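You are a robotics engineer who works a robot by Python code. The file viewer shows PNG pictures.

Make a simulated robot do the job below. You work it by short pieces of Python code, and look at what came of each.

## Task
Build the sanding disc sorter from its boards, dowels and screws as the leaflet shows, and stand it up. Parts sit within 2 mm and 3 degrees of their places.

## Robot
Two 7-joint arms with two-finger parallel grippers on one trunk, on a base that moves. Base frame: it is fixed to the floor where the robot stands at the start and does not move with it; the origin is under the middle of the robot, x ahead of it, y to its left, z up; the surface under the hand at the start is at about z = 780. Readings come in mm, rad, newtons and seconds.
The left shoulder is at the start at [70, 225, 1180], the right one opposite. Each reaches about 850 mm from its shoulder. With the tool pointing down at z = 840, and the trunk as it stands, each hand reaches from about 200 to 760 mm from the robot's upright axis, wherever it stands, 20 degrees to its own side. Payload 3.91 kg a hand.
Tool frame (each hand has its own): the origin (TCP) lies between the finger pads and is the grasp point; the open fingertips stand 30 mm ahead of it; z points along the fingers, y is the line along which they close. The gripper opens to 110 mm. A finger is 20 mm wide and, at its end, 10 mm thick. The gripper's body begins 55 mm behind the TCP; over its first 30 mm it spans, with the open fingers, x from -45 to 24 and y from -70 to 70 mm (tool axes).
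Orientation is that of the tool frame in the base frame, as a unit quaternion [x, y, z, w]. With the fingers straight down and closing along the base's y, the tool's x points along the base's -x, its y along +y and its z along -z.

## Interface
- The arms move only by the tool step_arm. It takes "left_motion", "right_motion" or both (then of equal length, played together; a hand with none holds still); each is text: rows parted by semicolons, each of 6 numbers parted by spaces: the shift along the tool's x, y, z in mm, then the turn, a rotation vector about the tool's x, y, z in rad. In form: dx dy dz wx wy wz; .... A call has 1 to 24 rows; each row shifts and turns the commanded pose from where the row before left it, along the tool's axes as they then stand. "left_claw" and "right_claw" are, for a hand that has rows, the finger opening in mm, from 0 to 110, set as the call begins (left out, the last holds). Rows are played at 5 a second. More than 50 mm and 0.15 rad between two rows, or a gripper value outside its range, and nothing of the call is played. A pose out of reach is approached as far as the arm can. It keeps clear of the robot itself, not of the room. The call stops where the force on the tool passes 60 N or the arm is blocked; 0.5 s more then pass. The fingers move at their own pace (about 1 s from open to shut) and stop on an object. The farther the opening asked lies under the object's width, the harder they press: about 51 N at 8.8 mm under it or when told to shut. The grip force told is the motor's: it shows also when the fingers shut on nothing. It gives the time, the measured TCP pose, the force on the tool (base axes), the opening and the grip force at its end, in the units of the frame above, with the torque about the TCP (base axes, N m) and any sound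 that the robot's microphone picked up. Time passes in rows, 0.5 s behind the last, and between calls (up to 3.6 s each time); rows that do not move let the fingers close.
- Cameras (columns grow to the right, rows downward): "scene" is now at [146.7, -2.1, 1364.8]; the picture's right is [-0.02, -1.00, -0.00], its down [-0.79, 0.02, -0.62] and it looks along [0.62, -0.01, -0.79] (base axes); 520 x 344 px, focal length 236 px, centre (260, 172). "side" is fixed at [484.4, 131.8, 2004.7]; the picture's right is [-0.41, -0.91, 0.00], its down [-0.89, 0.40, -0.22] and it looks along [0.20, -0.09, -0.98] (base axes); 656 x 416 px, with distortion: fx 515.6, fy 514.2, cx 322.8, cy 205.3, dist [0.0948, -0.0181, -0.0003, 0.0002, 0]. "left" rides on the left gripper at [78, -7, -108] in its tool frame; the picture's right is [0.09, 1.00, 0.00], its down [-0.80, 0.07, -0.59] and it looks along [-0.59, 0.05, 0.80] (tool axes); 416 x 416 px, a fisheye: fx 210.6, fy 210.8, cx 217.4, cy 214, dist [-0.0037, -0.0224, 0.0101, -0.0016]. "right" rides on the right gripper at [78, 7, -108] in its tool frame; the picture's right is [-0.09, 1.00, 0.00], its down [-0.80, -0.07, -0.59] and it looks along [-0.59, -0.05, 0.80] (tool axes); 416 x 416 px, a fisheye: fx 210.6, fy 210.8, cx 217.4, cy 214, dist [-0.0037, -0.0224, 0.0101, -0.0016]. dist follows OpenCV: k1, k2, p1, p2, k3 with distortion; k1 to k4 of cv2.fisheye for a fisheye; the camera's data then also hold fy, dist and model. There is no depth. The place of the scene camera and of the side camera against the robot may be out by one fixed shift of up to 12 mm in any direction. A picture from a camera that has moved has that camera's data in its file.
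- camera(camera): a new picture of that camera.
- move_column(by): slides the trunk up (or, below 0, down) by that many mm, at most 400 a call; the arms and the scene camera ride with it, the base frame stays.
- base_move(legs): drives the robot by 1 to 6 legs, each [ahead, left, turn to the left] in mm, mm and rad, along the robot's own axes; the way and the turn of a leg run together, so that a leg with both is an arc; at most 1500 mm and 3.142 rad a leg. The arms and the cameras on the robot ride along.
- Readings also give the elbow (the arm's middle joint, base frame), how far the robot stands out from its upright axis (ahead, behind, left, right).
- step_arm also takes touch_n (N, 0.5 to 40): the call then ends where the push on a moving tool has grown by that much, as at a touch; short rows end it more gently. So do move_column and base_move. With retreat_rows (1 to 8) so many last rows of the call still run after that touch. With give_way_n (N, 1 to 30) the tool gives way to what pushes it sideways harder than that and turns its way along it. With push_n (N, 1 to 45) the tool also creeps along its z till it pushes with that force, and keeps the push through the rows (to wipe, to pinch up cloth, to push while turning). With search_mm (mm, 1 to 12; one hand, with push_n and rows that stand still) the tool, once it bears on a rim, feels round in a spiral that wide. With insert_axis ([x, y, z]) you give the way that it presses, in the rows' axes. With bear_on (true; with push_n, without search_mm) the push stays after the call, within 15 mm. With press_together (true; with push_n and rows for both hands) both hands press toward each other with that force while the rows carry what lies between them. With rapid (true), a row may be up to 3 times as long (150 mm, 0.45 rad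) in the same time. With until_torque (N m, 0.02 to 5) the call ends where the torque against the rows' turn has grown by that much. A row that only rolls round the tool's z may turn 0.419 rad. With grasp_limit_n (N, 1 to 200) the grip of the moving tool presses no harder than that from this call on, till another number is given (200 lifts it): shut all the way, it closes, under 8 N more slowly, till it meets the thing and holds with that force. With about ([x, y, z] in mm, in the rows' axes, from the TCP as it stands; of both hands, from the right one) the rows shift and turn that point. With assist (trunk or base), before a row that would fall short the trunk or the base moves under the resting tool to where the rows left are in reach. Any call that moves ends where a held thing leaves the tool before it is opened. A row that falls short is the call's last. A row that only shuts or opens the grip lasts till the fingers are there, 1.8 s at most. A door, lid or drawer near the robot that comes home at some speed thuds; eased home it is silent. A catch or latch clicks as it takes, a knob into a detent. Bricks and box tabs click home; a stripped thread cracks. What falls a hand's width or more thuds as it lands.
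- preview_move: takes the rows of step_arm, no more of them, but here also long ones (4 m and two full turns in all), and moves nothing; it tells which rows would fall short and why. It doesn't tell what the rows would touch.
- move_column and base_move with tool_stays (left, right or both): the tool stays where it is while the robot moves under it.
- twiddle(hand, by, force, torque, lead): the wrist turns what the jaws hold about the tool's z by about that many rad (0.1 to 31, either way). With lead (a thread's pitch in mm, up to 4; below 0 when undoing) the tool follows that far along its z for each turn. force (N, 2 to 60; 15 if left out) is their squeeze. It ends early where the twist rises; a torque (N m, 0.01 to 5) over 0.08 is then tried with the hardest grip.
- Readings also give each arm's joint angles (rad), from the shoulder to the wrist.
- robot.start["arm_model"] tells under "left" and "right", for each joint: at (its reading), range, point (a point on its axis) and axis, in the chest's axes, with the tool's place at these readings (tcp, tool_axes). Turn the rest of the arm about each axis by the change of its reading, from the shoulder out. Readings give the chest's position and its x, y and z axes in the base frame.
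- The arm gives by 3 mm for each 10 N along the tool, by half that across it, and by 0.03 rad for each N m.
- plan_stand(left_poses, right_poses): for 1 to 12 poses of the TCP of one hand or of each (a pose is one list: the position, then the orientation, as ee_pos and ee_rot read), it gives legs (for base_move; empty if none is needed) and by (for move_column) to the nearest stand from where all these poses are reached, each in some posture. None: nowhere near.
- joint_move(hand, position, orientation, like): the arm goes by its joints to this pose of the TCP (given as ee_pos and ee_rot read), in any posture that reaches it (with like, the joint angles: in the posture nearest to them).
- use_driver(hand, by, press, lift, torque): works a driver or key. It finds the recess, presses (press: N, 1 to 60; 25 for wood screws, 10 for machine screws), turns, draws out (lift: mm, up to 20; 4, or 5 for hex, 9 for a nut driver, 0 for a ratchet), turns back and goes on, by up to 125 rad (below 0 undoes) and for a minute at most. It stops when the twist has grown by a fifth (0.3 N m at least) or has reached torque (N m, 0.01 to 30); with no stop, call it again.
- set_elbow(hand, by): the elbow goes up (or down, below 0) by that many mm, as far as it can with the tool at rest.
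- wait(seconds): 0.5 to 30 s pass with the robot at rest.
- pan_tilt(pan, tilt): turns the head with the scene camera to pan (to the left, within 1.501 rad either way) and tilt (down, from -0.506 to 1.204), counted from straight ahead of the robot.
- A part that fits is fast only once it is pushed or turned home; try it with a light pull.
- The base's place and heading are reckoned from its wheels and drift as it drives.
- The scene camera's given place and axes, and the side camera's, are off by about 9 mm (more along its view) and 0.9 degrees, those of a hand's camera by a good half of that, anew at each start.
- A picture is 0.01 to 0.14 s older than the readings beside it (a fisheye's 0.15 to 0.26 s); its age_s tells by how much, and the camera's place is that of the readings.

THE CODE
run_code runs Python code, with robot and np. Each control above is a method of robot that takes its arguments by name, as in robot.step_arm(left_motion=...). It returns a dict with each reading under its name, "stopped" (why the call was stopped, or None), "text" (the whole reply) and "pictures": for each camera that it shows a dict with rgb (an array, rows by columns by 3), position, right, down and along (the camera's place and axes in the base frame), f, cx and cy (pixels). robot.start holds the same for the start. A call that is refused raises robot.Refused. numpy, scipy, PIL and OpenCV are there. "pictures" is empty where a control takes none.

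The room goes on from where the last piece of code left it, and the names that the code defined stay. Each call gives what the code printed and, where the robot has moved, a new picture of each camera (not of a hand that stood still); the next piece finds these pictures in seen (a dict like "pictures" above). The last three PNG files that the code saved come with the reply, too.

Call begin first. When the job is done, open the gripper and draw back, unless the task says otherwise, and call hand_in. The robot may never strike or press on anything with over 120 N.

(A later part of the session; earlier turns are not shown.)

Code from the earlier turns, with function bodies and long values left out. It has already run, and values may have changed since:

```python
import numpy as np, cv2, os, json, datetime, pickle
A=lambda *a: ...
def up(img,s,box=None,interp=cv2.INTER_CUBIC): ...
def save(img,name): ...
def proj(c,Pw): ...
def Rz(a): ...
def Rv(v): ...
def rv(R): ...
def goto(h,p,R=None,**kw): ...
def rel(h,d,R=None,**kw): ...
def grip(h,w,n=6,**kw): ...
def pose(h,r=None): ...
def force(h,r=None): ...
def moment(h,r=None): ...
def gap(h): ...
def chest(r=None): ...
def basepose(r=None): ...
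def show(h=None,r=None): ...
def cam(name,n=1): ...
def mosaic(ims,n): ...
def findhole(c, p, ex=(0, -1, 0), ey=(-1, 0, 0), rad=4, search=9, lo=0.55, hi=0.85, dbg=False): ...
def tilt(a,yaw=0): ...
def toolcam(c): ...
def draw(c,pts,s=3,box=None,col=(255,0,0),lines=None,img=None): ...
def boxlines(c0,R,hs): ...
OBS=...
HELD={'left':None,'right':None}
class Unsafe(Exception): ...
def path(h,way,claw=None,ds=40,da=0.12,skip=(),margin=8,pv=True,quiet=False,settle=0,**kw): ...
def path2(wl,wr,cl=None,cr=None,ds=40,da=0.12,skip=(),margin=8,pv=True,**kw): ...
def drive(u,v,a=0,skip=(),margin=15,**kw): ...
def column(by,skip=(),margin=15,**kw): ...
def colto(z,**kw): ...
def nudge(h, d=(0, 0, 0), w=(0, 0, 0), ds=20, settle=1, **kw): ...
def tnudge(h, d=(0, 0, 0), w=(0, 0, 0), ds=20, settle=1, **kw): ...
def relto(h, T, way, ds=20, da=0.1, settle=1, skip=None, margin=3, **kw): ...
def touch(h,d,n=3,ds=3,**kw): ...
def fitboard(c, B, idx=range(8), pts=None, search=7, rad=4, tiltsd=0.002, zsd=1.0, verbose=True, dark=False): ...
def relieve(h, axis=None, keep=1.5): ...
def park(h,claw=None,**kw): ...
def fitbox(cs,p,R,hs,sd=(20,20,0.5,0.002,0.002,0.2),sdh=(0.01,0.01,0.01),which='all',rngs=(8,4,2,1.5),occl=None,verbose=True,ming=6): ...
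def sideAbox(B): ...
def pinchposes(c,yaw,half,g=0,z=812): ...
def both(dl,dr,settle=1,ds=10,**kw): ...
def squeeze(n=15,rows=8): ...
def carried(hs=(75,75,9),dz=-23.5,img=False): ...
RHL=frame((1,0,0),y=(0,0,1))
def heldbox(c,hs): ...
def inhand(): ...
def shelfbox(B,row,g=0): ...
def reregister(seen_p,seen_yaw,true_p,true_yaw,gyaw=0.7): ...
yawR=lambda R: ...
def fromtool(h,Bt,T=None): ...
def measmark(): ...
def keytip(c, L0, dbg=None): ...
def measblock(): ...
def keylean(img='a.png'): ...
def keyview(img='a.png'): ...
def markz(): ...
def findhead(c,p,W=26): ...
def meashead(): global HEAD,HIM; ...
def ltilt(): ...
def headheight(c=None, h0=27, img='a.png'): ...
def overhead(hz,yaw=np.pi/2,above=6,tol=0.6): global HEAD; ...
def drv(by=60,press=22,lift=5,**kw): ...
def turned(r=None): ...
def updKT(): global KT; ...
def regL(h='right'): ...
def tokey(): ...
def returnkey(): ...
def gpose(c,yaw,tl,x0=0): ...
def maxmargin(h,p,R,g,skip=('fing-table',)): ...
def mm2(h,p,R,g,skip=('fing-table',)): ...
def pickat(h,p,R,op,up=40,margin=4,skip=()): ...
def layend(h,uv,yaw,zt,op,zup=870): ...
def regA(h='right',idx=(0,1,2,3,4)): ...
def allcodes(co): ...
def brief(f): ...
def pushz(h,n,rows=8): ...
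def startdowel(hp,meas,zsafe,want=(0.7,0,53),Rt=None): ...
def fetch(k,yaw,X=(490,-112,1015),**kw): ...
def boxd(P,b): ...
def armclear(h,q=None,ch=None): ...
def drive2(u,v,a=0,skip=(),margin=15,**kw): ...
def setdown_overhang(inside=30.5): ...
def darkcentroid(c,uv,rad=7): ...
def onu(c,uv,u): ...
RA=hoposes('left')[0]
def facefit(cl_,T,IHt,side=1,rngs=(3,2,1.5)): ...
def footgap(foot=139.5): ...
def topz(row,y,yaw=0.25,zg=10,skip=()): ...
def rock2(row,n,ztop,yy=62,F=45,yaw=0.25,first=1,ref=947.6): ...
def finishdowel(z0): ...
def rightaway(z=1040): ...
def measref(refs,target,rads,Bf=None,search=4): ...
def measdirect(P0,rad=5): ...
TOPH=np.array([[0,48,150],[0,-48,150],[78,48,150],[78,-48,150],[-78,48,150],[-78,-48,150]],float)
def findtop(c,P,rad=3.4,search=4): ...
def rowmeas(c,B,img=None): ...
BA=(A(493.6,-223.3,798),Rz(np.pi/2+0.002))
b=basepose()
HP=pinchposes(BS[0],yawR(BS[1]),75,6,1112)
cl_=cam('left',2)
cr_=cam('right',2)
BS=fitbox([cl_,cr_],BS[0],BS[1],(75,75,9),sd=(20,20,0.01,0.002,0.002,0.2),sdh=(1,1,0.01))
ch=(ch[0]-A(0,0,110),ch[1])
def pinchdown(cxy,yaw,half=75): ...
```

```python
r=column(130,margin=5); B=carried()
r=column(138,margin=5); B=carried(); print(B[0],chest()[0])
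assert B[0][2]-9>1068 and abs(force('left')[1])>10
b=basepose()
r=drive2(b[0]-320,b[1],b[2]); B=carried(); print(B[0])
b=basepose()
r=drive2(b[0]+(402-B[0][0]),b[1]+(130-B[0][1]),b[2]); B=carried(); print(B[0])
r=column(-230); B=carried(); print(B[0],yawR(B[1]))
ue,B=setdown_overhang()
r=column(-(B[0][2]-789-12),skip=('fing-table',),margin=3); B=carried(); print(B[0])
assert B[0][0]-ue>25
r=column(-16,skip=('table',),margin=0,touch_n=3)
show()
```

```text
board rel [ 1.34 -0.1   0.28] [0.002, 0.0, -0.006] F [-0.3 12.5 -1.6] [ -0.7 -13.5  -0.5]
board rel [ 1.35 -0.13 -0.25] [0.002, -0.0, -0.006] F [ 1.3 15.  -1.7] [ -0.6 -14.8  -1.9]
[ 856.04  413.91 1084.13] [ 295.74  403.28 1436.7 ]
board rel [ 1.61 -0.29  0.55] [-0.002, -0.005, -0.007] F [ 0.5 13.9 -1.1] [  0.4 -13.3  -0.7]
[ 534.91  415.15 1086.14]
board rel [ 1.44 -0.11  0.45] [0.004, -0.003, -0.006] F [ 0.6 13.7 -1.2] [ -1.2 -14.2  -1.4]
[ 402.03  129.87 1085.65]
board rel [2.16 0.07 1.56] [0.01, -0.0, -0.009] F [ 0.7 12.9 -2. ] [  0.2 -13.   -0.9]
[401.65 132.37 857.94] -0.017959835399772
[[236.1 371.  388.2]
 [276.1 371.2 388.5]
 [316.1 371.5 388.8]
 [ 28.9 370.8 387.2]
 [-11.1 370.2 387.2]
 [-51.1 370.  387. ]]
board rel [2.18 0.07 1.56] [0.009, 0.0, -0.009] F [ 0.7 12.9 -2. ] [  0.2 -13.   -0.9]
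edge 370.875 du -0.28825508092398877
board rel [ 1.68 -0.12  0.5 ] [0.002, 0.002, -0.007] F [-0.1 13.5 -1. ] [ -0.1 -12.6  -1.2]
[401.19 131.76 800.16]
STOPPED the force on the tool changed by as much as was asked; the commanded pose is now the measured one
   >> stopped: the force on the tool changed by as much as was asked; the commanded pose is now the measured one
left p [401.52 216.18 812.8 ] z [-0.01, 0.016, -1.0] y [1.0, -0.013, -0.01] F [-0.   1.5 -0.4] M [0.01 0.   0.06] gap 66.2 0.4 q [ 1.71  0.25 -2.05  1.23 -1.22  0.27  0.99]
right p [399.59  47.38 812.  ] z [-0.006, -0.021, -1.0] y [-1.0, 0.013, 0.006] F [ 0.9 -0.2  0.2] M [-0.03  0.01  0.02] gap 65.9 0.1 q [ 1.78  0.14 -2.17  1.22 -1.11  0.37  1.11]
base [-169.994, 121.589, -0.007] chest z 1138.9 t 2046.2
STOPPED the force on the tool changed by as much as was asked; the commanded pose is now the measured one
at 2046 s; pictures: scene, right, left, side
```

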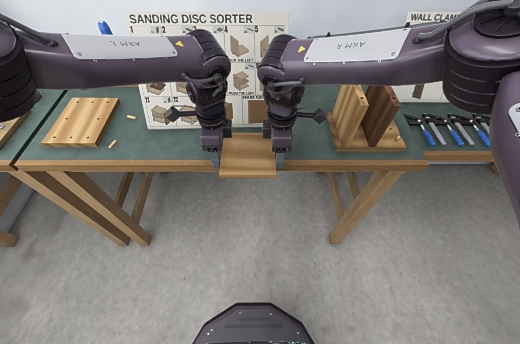

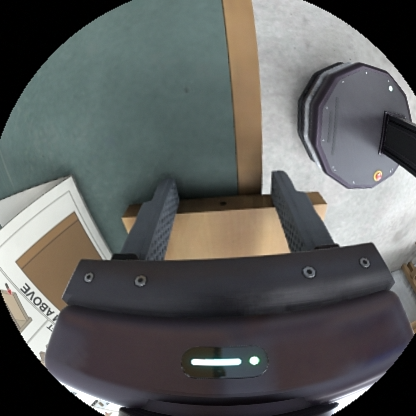

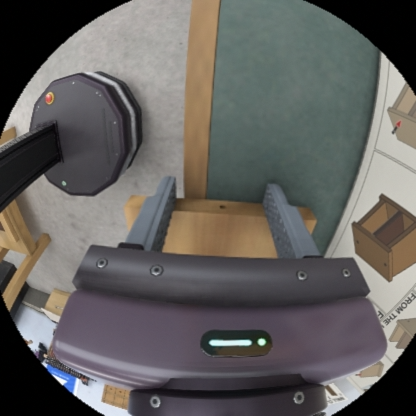

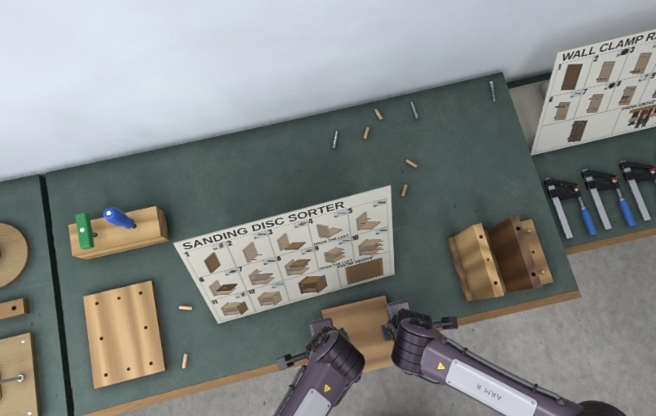

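```python
r=both((0,10,0),(0,-10,0),ds=5)
r=both((0,0,90),(0,0,90),ds=25)
cl_=cam('left',2); cr_=cam('right',2)
BS=fitbox([cl_,cr_],A(402,131,789),Rz(-0.015),(75,75,9),sd=(20,20,0.01,0.002,0.002,0.2))
OBS['shA']=(BS[0],BS[1],A(75,75,9))
r=column(50)
r=both((-130,30,40),(-130,-30,40),ds=30)
r=drive(-280,-29,0)
park('right',22)
r=path('left',[(A(250,131,880),Rv(A(0,-0.8,0))@tilt(0,-np.pi/2)),(A(265,131,789.3),RHL)],claw=50,settle=1)
show()
cl_=cam('left',2)
BS2=fitbox([cl_],BS[0],BS[1],(75,75,9),sd=(8,8,2,0.002,0.002,0.01))
save(draw(cl_,None,3,(60,40,380,280),lines=boxlines(*BS2)),'a.png')
```

```text
box [401.56 131.76 789.  ] turn [-0.0003, 0.0001, 0.0142] size [150. 150.  18.] n 75 med px 0.68 inl 0.48
left p [266.51 130.24 790.9 ] z [1.0, 0.001, 0.0] y [0.0, 0.0, 1.0] F [-0.1  0.1  0.5] M [-0.01  0.01  0.01] gap 50.3 0.0 q [ 0.79  0.53 -2.09  1.35  1.46 -0.66 -0.61]
right p [ 115.73 -329.98  952.7 ] z [0.206, 0.464, -0.862] y [-0.566, 0.774, 0.282] F [-0.7 -0.7  0.2] M [-0.02  0.02  0.04] gap 22.1 0.1 q [ 2.06  1.65 -2.06  2.15 -1.16  0.28  1.56]
base [-277.74, -23.762, -0.006] chest z 1192.4 t 2060.9
box [401.7  131.67 789.47] turn [0.006, 0.0053, -0.0106] size [150. 150.  18.] n 84 med px 0.08 inl 0.99
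at 2061 s; pictures: scene, right, left, side, a.png
```

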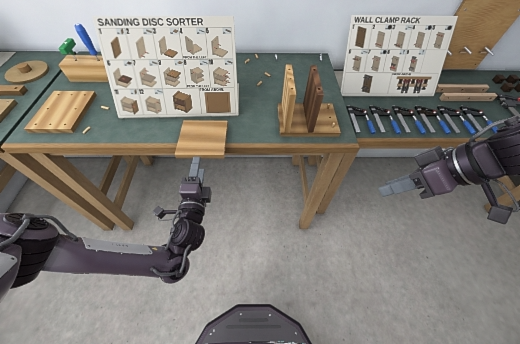

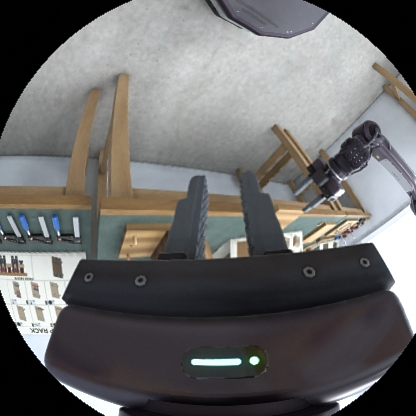

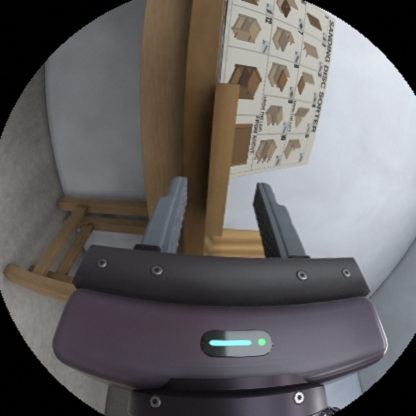

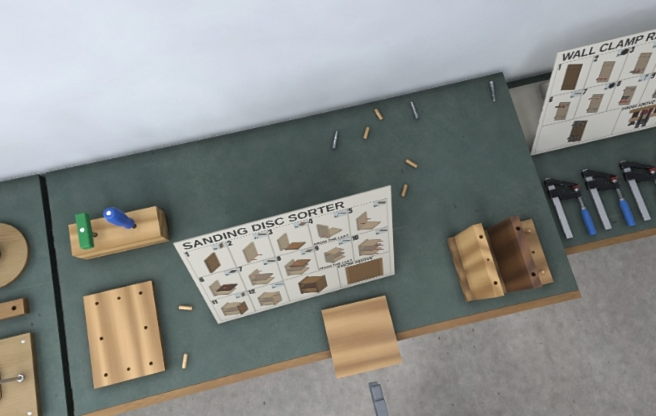

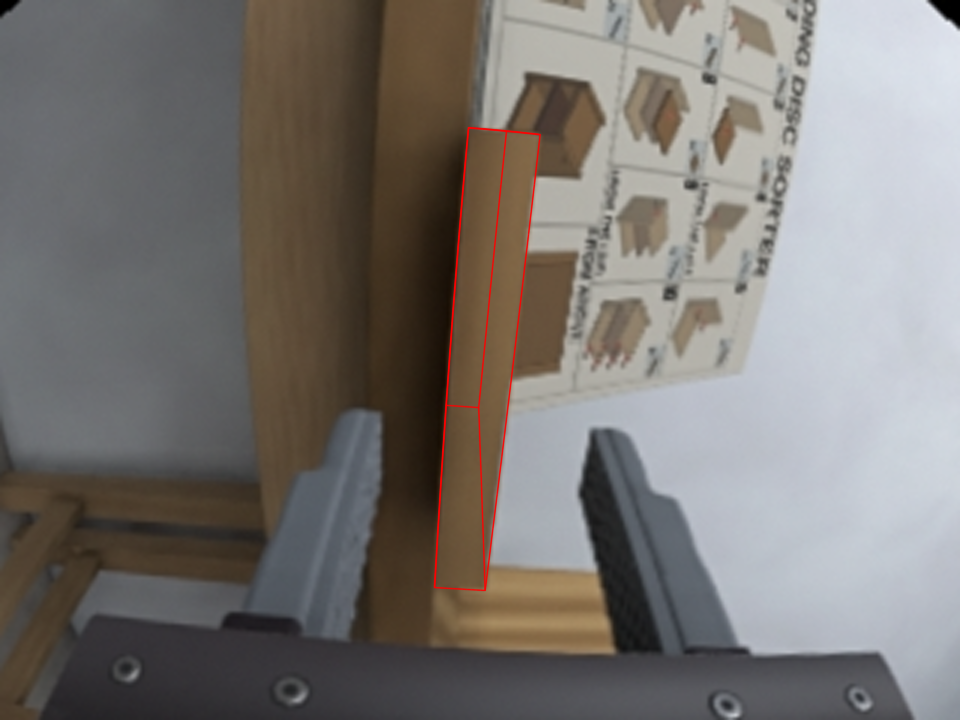

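```python
OBS.pop('shA')
r=relto('left',cl_['T'],[(A(312,132.5,789.4),Rz(-0.011)@RHL)],skip=('fing-table',),margin=2)
t=touch('left',(336.5-pose('left')[0][0],0,0),n=3); print(t,pose('left')[0],force('left'))
grip('left',0,n=7); print(gap('left'),force('left'),moment('left'))
nudge('left',(0,0,25),ds=5); print(gap('left'),force('left'),moment('left'))
HELD['left']=heldbox((0,0,65),(75,9,75))
r=column(150)
r=path('left',[(A(290,135,990),Rv(A(0,-0.8,0))@tilt(0,-np.pi/2)),(A(230,140,1010),tilt(0,-np.pi/2))],da=0.1)
r=drive(-70,130,0)
C=A(425,130,945)
r=path('left',[(C-RA[:,2]*65,RA)],da=0.1,settle=2)
tc=toolcam(cam('left',3))
IL=fitbox([tc],A(0,0,65),np.eye(3),(75,9,75),sd=(3,0.5,4,0.01,0.02,0.01),rngs=(6,4,2,1.5))
RB=tilt(np.pi/4,np.pi/2); print(RB)
save(draw(tc,None,4,(120,40,330,280),lines=boxlines(*IL)),'a.png')
show()
```

```text
False [336.41 133.24 788.1 ] [ 0.04 -0.61 -0.8 ]
17.6 [-0.69  0.77  3.2 ] [ 0.   -0.02 -0.01]
17.6 [ 1.09 -0.26 -3.4 ] [-0.    0.19 -0.04]
box [-3.5   0.94 58.51] turn [-0.0114, -0.0438, 0.0001] size [150.  18. 150.] n 54 med px 0.07 inl 0.98
[[-0.   -1.    0.  ]
 [-0.71  0.    0.71]
 [-0.71  0.   -0.71]]
left p [423.79 176.76 991.4 ] z [0.001, -0.706, -0.708] y [1.0, -0.002, 0.003] F [-0.2  0.1 -3.2] M [0.13 0.01 0.05] gap 17.6 51.0 q [ 1.17  0.81 -1.51  1.63 -0.79  0.28  0.78]
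right p [ 325.52 -180.43 1102.7 ] z [0.206, 0.464, -0.862] y [-0.566, 0.774, 0.282] F [-0.7  0.8  0.9] M [ 0.01 -0.02  0.01] gap 22.1 0.1 q [ 2.17  1.66 -2.16  2.15 -1.17  0.28  1.56]
base [-66.717, 125.772, -0.01] chest z 1340.9 t 2078.6
at 2079 s; pictures: scene, right, left, side, a.png
```

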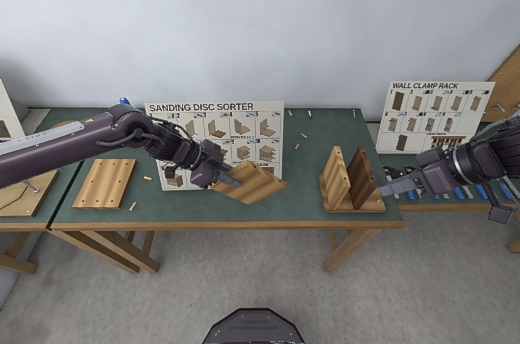

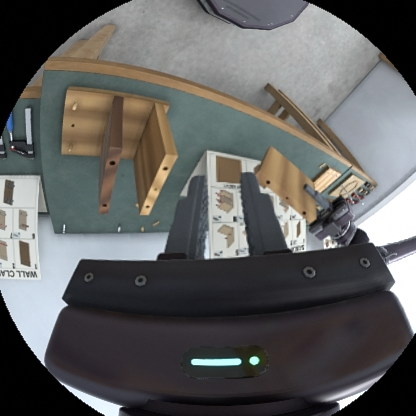

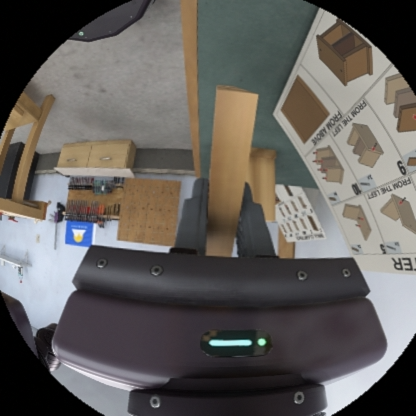

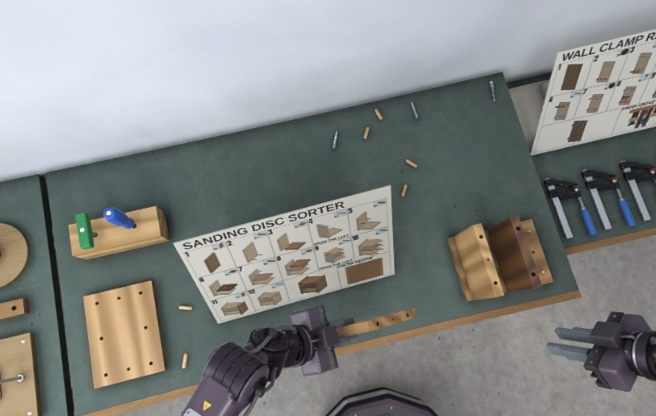

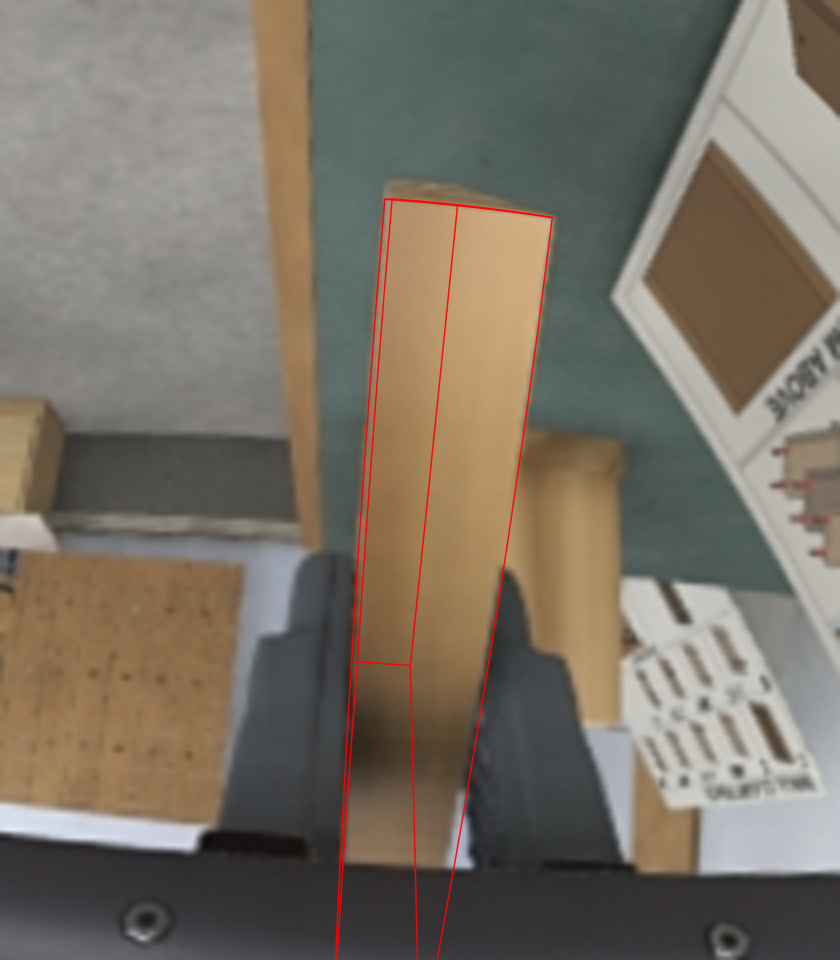

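```python
Cn=fromtool('left',(A(0,0,65),np.eye(3)))[0]; print(Cn)
r=path('right',[(A(410,-60,1100),tilt(0.5,1.2)),(Cn-RB[:,2]*135,RB)],claw=50,settle=2)
cr_=cam('right',3); T=cr_['T']
Bt=fitbox([cr_],Cn,RB,(75,9,75),sd=(4,3,4,0.01,0.03,0.01),rngs=(8,5,3,2,1.5))
def edgeholes(c,Bb,xs=((48,4),(0,2.5),(-48,4))):
    obs=[]
    for x,rad in xs:
        P=Bb[0]+Bb[1]@A(x,0,-75); f=findhole(c,P,Bb[1][:,0],Bb[1][:,1],rad=rad,search=4)
        if f is not None: obs.append((x,f['uv'])); print(x,(Bb[1].T@(f['p']-P)).round(2),round(f['r'],1),round(f['rough'],3))
    return obs
obs=edgeholes(cr_,Bt)
print('in tool',(T[1].T@(Bt[0]-T[0])).round(2),rv(T[1].T@Bt[1]).round(4).tolist())
save(draw(cr_,None,4,(120,40,330,280),lines=boxlines(*Bt)),'a.png')
```

```text
[423.87 130.88 945.36]
box [423.07 131.72 944.97] turn [0.0009, 0.006, 0.0025] size [150.  18. 150.] n 43 med px 0.1 inl 1.0
48 [ 0.01 -0.01 -0.  ] 4.0 0.02
0 [0.11 0.02 0.  ] 2.5 0.022
-48 [ 0.38  0.04 -0.  ] 4.0 0.036
in tool [ -0.38  -0.56 134.71] [-0.0007, 0.0055, 0.0019]
at 2081 s; pictures: scene, right, side, a.png
```

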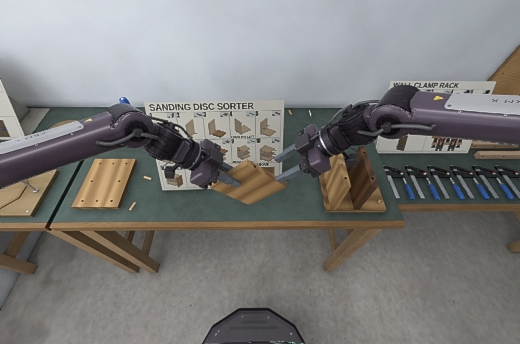

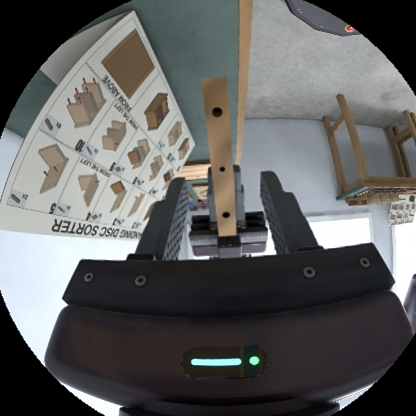

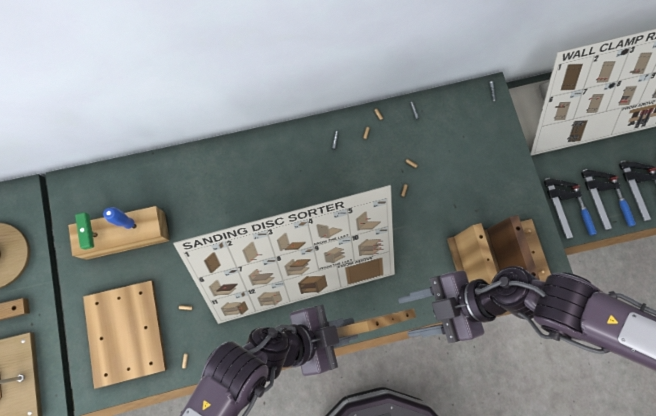

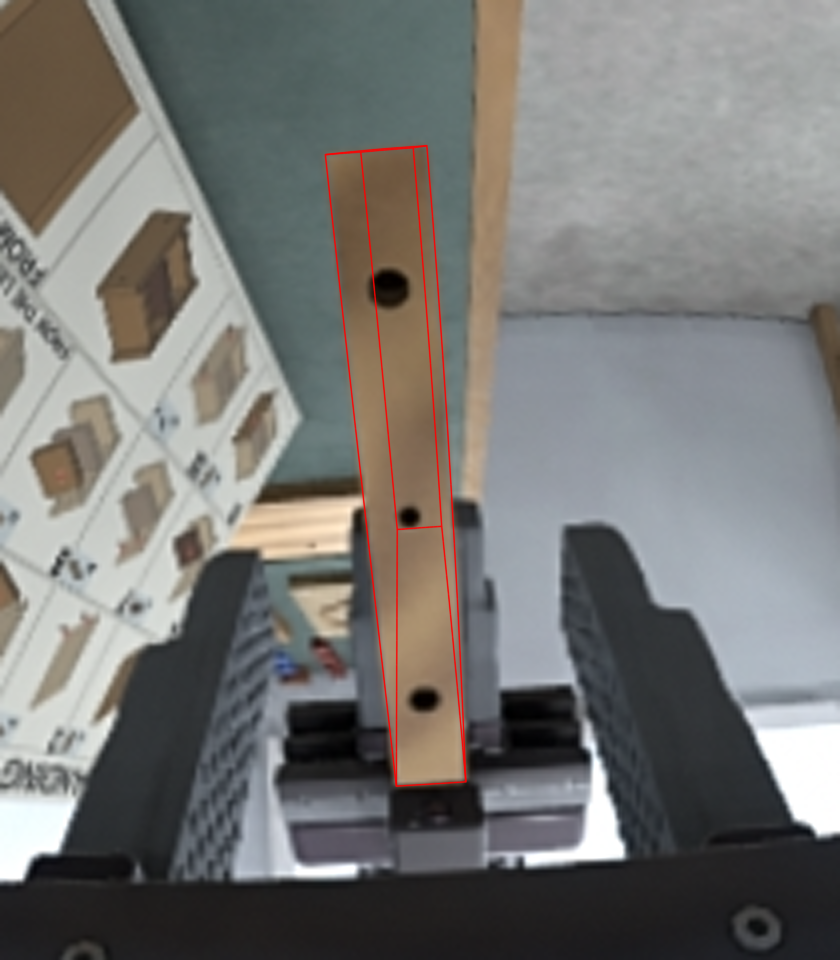

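```python
r=relto('right',T,[(Bt[0]-Bt[1][:,2]*55,Bt[1])],skip=('held-other','other'),margin=0,ds=15) if False else None
dt=T[1].T@(Bt[0]-Bt[1][:,2]*55-T[0]); wt=rv(T[1].T@Bt[1])
tnudge('right',A(dt[0],dt[1],20),wt*0.8)
tnudge('right',A(0,0,dt[2]-20),ds=10,touch_n=4)
Tn=pose('right'); print('err',(Tn[1].T@(Bt[0]-Tn[0])).round(2),force('left').round(1),force('right').round(1))
e=Tn[1].T@(Bt[0]-Tn[0])
if abs(e[1])>0.7: tnudge('right',A(0,e[1],0))
grip('right',0,n=7); print(gap('right'),force('left').round(1),force('right').round(1))
assert 16<gap('right')<19
grip('left',44,n=5); HELD['left']=None
tnudge('left',A(0,0,-60),ds=20)
HELD['right']=heldbox((0,0,55),(75,9,75))
print(gap('right'),force('right').round(1))
r=path('right',[(A(425,60,1120),tilt(0,np.pi/2)),(A(440,-20,1130),tilt(0,0.0))],da=0.1)
show()
```

```text
err [-0.68  0.58 55.67] [ 0.  -0.2 -2.8] [ 0.1 -0.2  0.2]
17.8 [ 0.6  1.3 -2.5] [-0.2 -0.8  0.1]
17.8 [0.  0.7 0.2]
left p [ 424.55  218.18 1033.7 ] z [-0.003, -0.709, -0.705] y [1.0, -0.001, -0.002] F [ 0.8 -0.1 -0.7] M [-0.02 -0.   -0.02] gap 43.6 0.1 q [ 1.23  0.94 -1.46  1.71 -0.89  0.35  0.79]
right p [ 438.93  -22.18 1130.4 ] z [0.001, 0.006, -1.0] y [0.001, 1.0, 0.006] F [-0.1 -0.1 -3.5] M [ 0.01  0.01 -0.01] gap 17.8 50.9 q [ 2.04  0.51 -2.04  1.67 -1.29  0.39  2.68]
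base [-66.717, 125.772, -0.01] chest z 1340.0 t 2096.5
at 2096 s; pictures: scene, right, left, side
```

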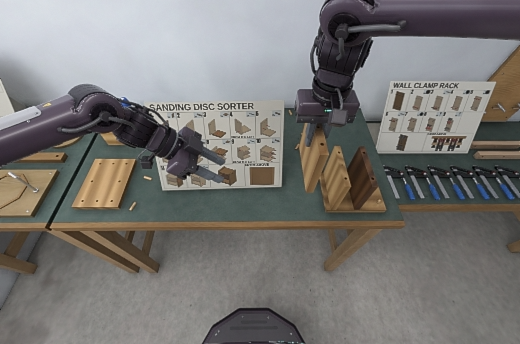

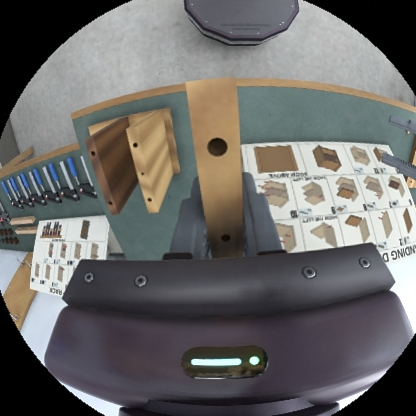

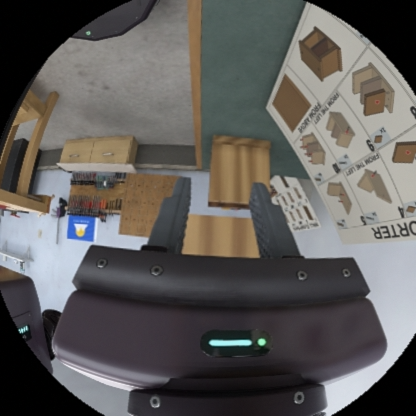

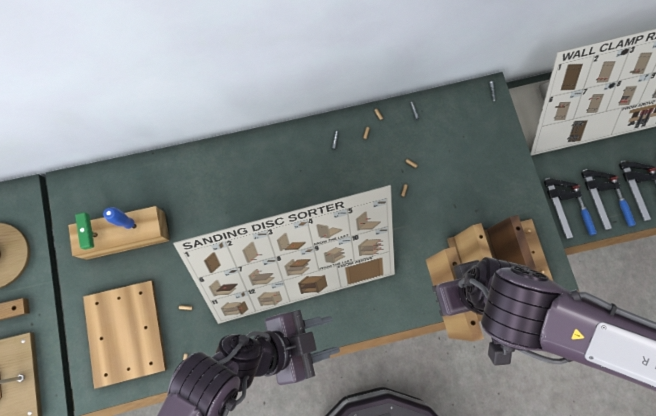

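```python
r=path('left',[(A(439,130,1135),RA)],claw=100,settle=2)
cl_=cam('left',3); cr_=cam('right',3); T=cr_['T']
IH=(A(-0.6,0,55.5),np.eye(3),A(75,9,75))
F,IHl=facefit(cl_,T,IH)
save(draw(cl_,None,3,(60,20,380,280),lines=boxlines(*F)),'a.png')
tc=toolcam(cr_)
for x,rad in ((48,4),(0,2.5)):
    f=findhole(tc,A(x-0.6,0,IHl[0][2]-75),A(1,0,0),A(0,1,0),rad=rad,search=3); print(x,f['p'].round(2),round(f['r'],1))
r=path('left',[(A(400,230,1140),RA)],claw=22)
r=drive(10,-110,0)
r=goto('right',A(494,-325,1120),tilt(0,0))
r=column(-60)
cr_=cam('right',2)
Bq=fitboard(cr_,BA,idx=[0,1,2,3],pts=TOPH,search=14)
```

```text
box [ 441.44  -12.31 1075.64] turn [-0.0001, -0.0073, -0.0001] size [150.35   0.02 149.72] n 87 med px 0.11 inl 0.97
in tool [-2.48, 0.07, 55.52] [-0.0001, -0.0073, -0.0001] foot [-3.03, 0.07, 130.51] top [-1.93, 0.06, -19.48]
48 [ 45.62   0.21 -19.48] 4.0
0 [ -3.39   0.21 -19.48] 2.5
board [ 491.43 -224.19  796.58] yaw 1.5607 normal [-0.0006, -0.0008, 1.0] holes [0, 1, 2, 3] px 0.04
at 2105 s; pictures: scene, right, left, side, a.png
```

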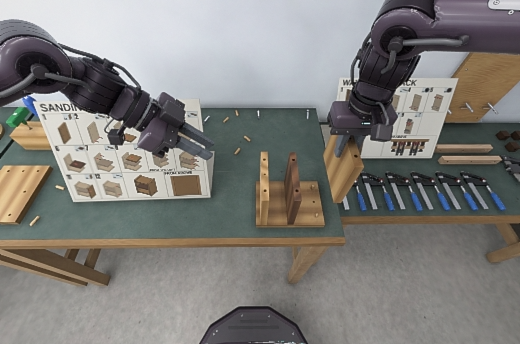

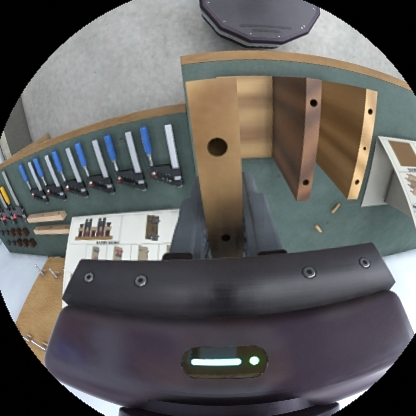

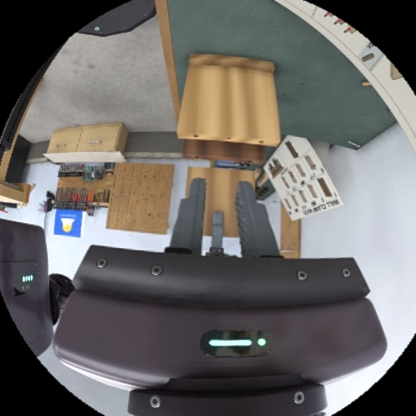

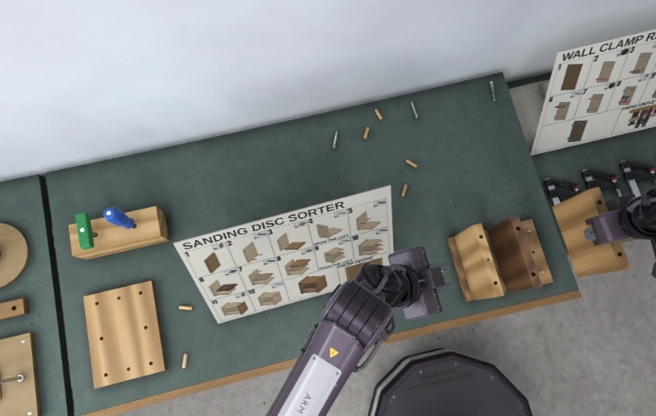

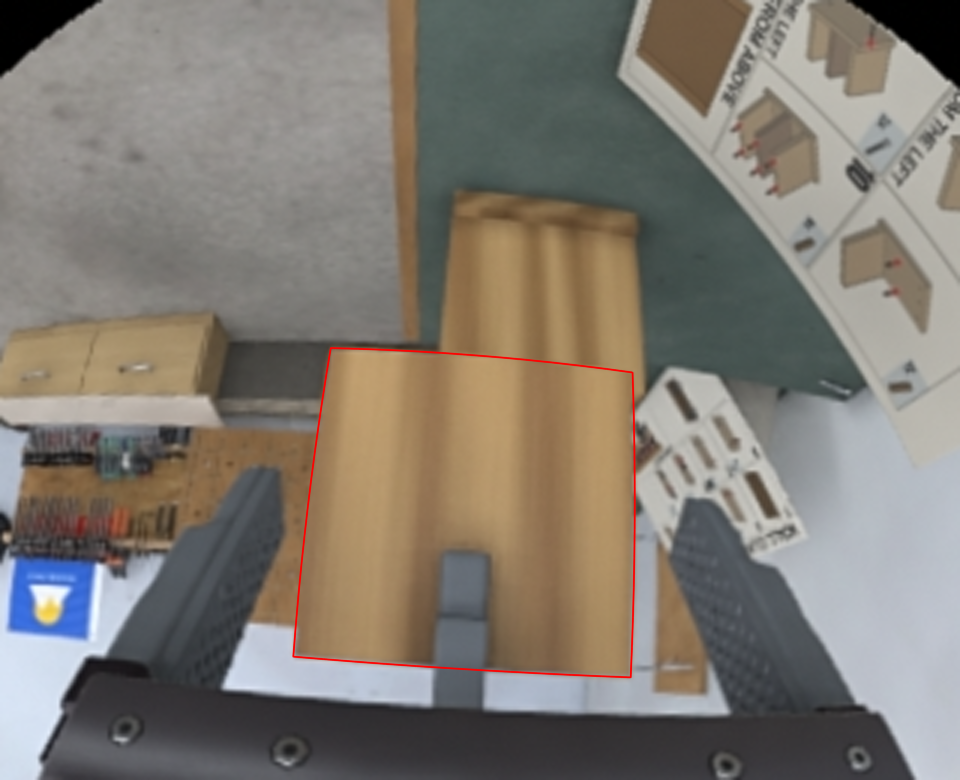

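```python
reregister(Bq[0],yawR(Bq[1]),BA[0],yawR(BA[1]),0.8)
HELD['right']=heldbox((-2.3,0,55),(75,9,75))
r=goto('right',A(491,-325,955),tilt(0,0.0),settle=2,margin=5)
c2=cam('right',4)
a,b,hm=rowmeas(c2,BA,'a.png')
f=findhole(c2,BA[0]+BA[1]@A(0,48,150),BA[1][:,0],BA[1][:,1],rad=4,search=4); print(f['p'].round(2),f['r'])
print(c2['T'][0],rv(tilt(0,0).T@c2['T'][1]).round(4).tolist())
```

```text
frame shift [2.17 0.89 0.  ] 0.0097
tops [ 445.5 -301.3  816. ] [ 541.2 -305.1  816. ] score 33 12 spacing 95.7 mid [ 493.32 -303.23  816.  ] hole [ 494.33 -301.    798.  ] yaw -0.0398
[ 446.8  -224.65  948.  ] 4.3645477407637765
[ 492.83 -324.66  953.88] [-0.0003, 0.0005, -0.0016]
at 2107 s; pictures: scene, right, side, a.png
```

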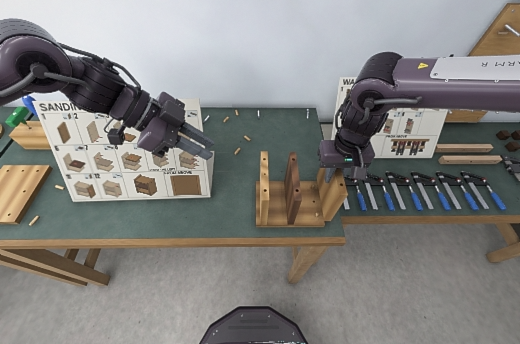

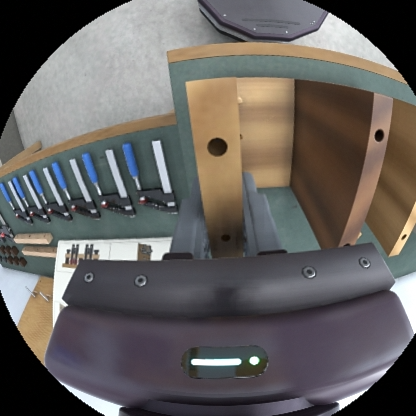

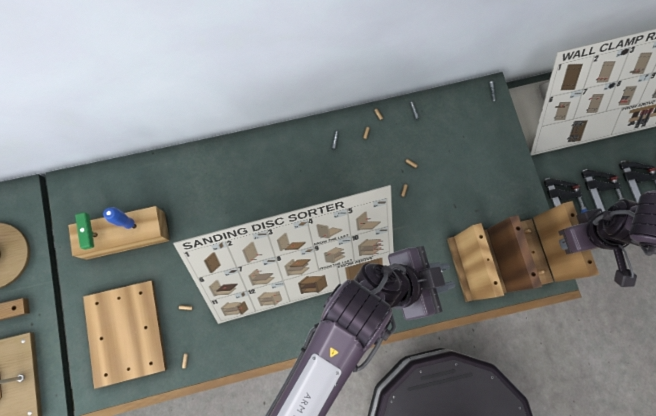

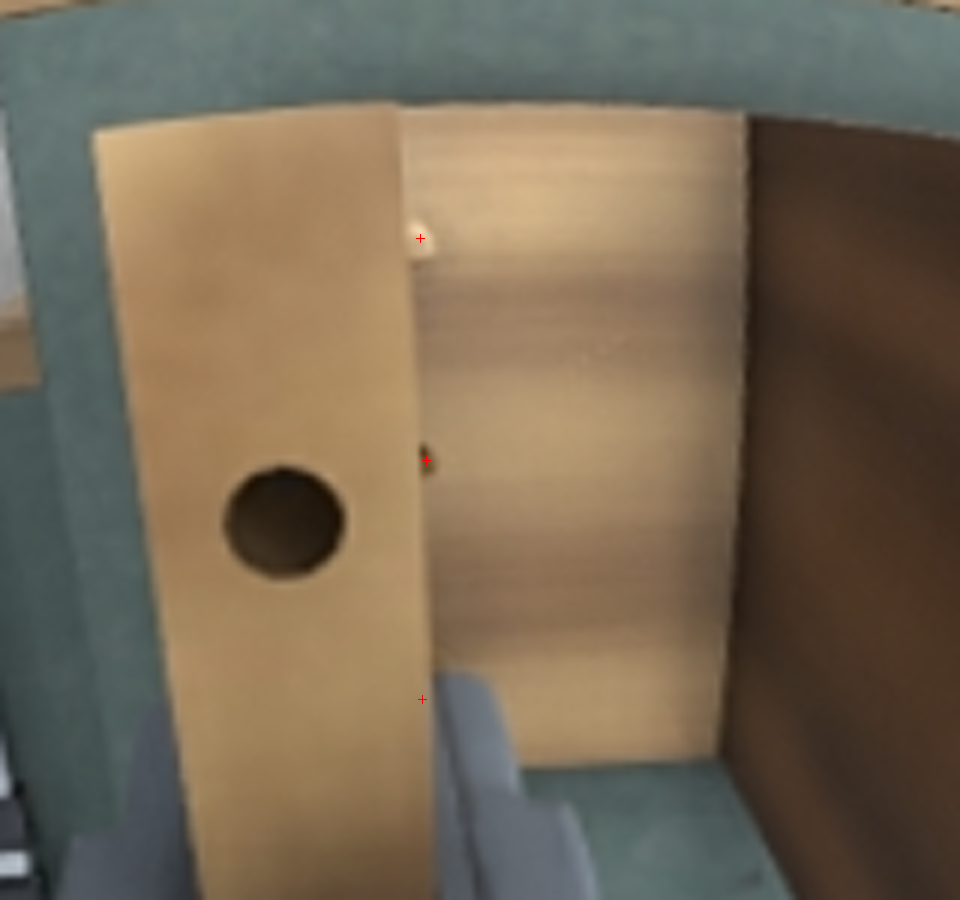

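```python
nudge('right',(0,-24,0),settle=2)
c2=cam('right',4)
a,b,hm=rowmeas(c2,BA,'a.png')
f=findhole(c2,BA[0]+BA[1]@A(0,48,150),BA[1][:,0],BA[1][:,1],rad=4,search=4); print(f['p'].round(2),f['r'])
def footline(c,B,row,sgn=-1,ys=np.linspace(-60,60,13)):
    g=c['rgb'].astype(float).mean(2); out=[]
    xs=np.arange(-5,5.01,0.1)
    for y in ys:
        P=np.array([B[0]+B[1]@A(row+sgn*9+x,y,0) for x in xs]); uv=proj(c,P)
        from scipy.ndimage import map_coordinates,gaussian_filter1d
        v=gaussian_filter1d(map_coordinates(g,[uv[:,1],uv[:,0]],order=3),3,order=1)
        out.append((y,xs[np.argmax(np.abs(v))]))
    out=np.array(out); k=np.polyfit(out[:,0],out[:,1],1); return k,out
k,o=footline(c2,BA,0); print('dark foot offset',k.round(4),o[:,1].round(1))
print(c2['T'][0],rv(tilt(0,0).T@c2['T'][1]).round(4).tolist())
```

```text
tops [ 446.2 -300.7  816. ] [ 541.8 -302.   816. ] score 75 27 spacing 95.7 mid [ 493.99 -301.32  816.  ] hole [ 494.66 -301.11  798.  ] yaw -0.0137
[ 446.63 -223.73  948.  ] 4.3234911581781095
dark foot offset [0.   0.25] [ 0.2  0.4 -0.1 -0.1  0.1  0.6  0.1  0.5  0.1  0.7  0.4  0.2  0.1]
[ 492.43 -346.79  953.01] [-0.0, 0.0005, -0.0014]
at 2108 s; pictures: scene, right, side, a.png
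```

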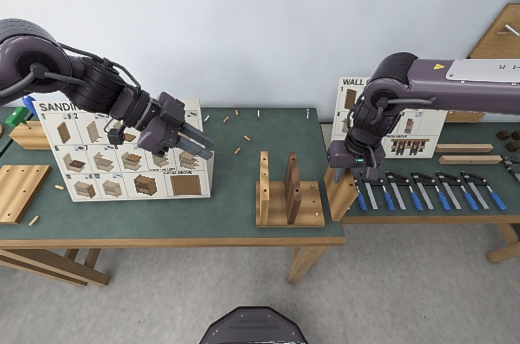

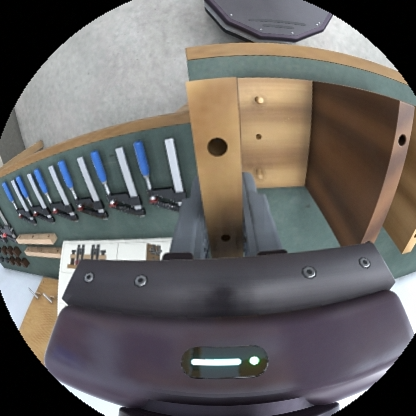

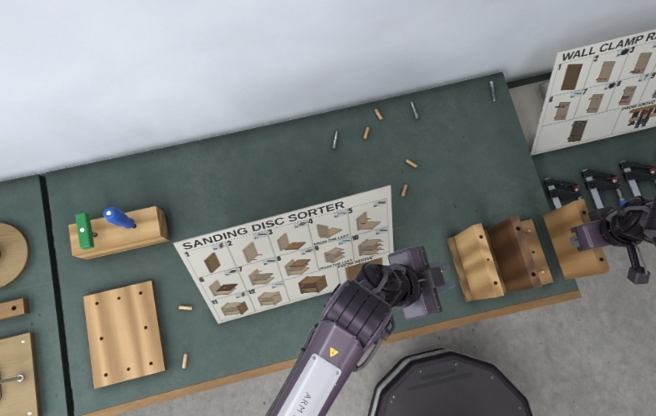

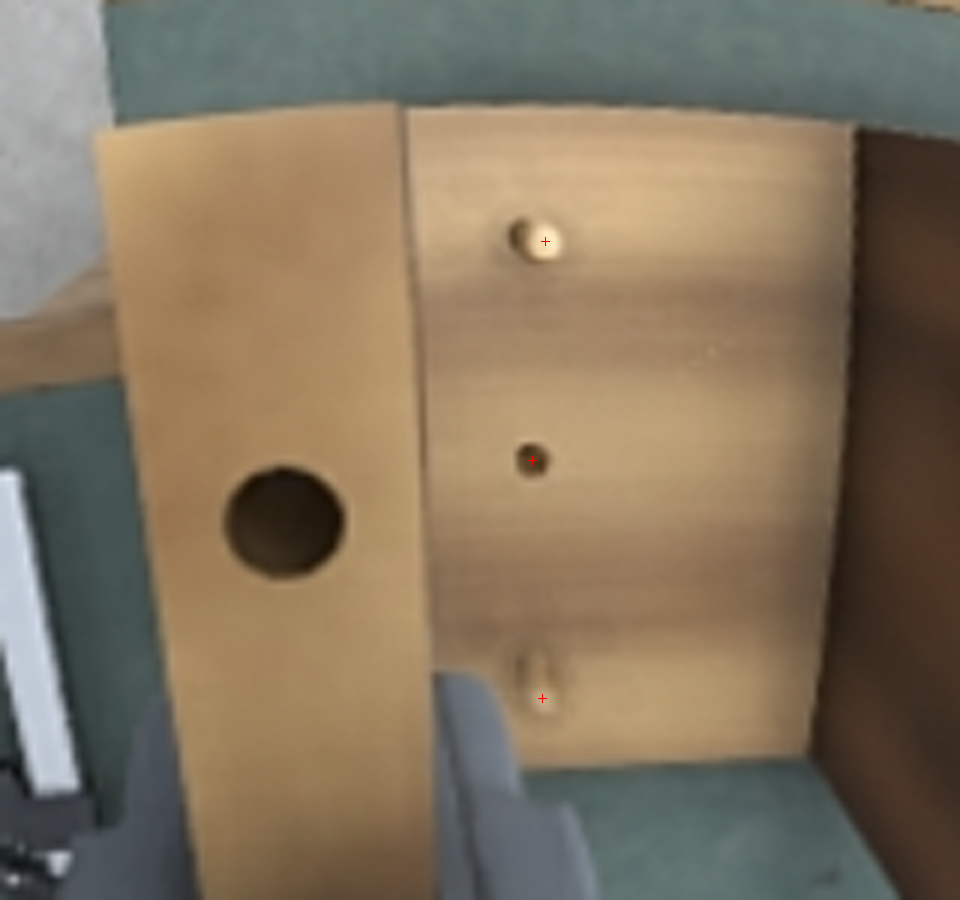

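```python
def servo(h,ptool,target,Rt,tol=0.45,n=7):
    for i in range(n):
        p,R=pose(h); d=A(target)-(p+R@A(ptool)); w=rv(Rt@R.T)
        print('  ',d.round(2),w.round(4).tolist())
        if np.abs(d[:2]).max()<tol and abs(d[2])<2 and np.linalg.norm(w)<0.005: return d
        g=1 if np.linalg.norm(d)>3 else 0.6
        w=w*0.8*(np.linalg.norm(w)>0.003)
        tnudge(h,R.T@(d*g)-np.cross(R.T@w,A(ptool)),R.T@w,settle=2)
    return d
FT=A(-2.9,0,129.5)
Rt=tilt(0,-0.004)@Rv(A(0,0.0073,0))
servo('right',FT,(494.3,-301.2,824),Rt)
t=touch('right',(0,0,-15),n=6,ds=1.5); print(t,'gap',round(footgap(129.5),1),force('right').round(1),moment('right').round(2))
if footgap(129.5)<16.5:
    z,F=pushz('right',15); print('gap',round(footgap(129.5),1),F.round(1),moment('right').round(2))
    relieve('right')
```

```text
[-0.96 45.45  0.6 ] [0.0, 0.0073, -0.0045]
   [0.63 1.29 0.11] [0.0003, 0.0053, 0.0015]
   [ 0.15  0.55 -0.57] [-0.0006, -0.0048, 0.0015]
   [ 0.19  0.19 -0.99] [0.0007, 0.0013, -0.0005]
True gap 13.9 [ 0.3 -0.2 -1.3] [-0.01  0.16  0.03]
gap 12.7 [-1.6 -2.5 12. ] [-0.15  0.16  0.04]
at 2116 s; pictures: scene, right, side
```

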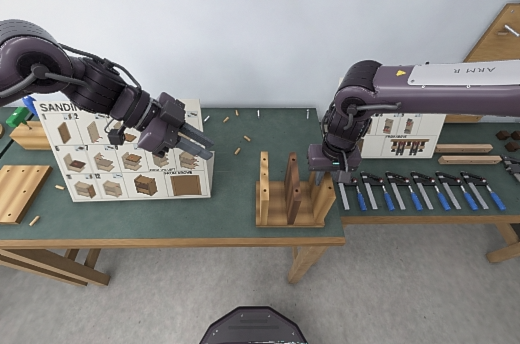

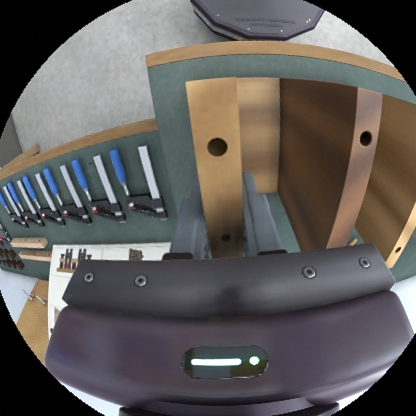

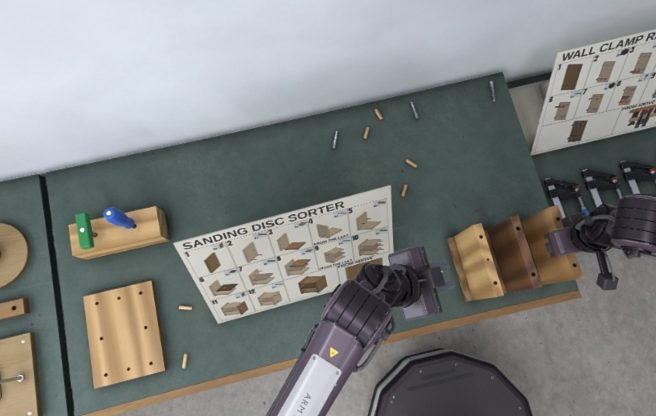

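```python
for n in (30,45):
    z,F=pushz('right',n,10); print(n,'gap',round(footgap(129.5),1),F.round(1),moment('right').round(2))
relieve('right'); g_=footgap(129.5); print('gap',round(g_,1),force('right').round(1))
assert g_<9
grip('right',36); HELD['right']=None
nudge('right',(0,0,65)); grip('right',0,n=5)
BA=(A(494.3,-223.2,798),Rz(np.pi/2+0.001))
OBS['sh3']=shelfbox(BA,-78,5)
zt=rock2(-78,8,948+g_)
```

```text
30 gap 9.7 [-4.6 -4.6 26.6] [-0.2   0.27  0.07]
45 gap 6.4 [-6.4 -6.8 43.1] [-0.14  0.29  0.11]
gap 4.9 [ 3.4 -1.7 -3.1]
62 True before 7.2 under load 5.9 [-9. -5. 44.]
-62 True before 6.4 under load 5.0 [ 0. -6. 45.]
62 True before 6.3 under load 3.7 [-9. -6. 45.]
-62 True before 5.2 under load 3.5 [-2. -5. 44.]
62 True before 2.6 under load 2.4 [-8. -5. 44.]
-62 True before 3.3 under load 1.5 [-4. -5. 46.]
62 True before 3.6 under load 2.1 [-10.  -5.  45.]
-62 True before 2.6 under load 1.2 [-3. -6. 45.]
at 2197 s; pictures: scene, right, side
```

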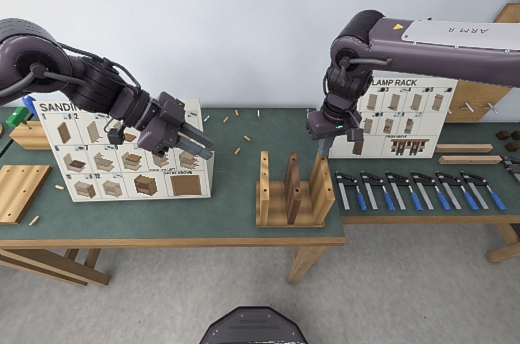

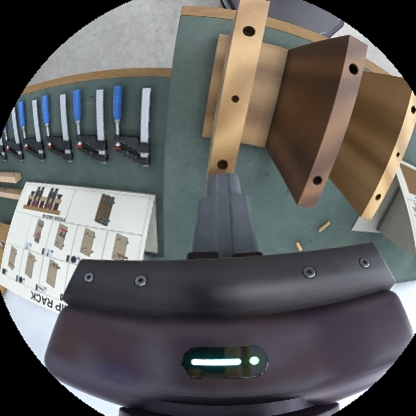

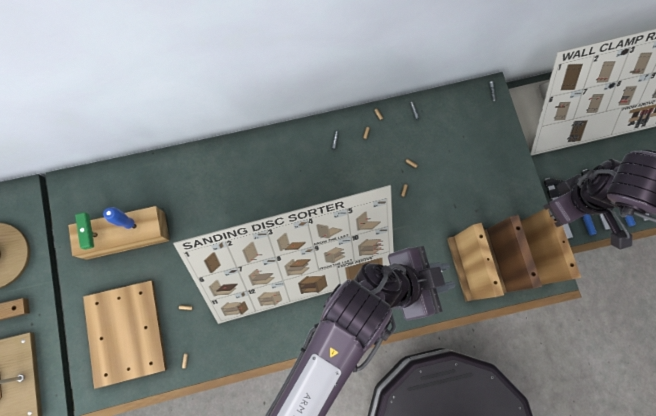

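```python
zt=rock2(-78,8,zt)
OBS['sh3']=shelfbox(BA,-78,0)
r=rel('right',(0,0,30),skip=('fing-sh3',))
r=path('right',[(A(494,-330,1030),tilt(0.3,1.0)),(A(494,-365,1000),tilt(0.7,np.pi/2)),(A(494,-365,870),tilt(0.75,np.pi/2))],claw=100,settle=1)
c1=cam('right',3)
save(up(c1['rgb'],4,(90,60,360,260)),'a.png')
```

```text
62 True before 2.6 under load 1.2 [-8. -5. 45.]
-62 True before 0.7 under load 0.9 [-3. -6. 45.]
62 True before 1.5 under load -0.7 [-9. -5. 44.]
-62 True before 0.7 under load 0.0 [-4. -5. 44.]
62 True before 0.0 under load -0.6 [-8. -4. 45.]
-62 True before -0.3 under load -0.5 [-7. -5. 45.]
62 True before -0.4 under load -0.4 [-5. -5. 44.]
-62 True before -0.7 under load -1.0 [-6. -5. 44.]
at 2274 s; pictures: scene, right, side, a.png
```

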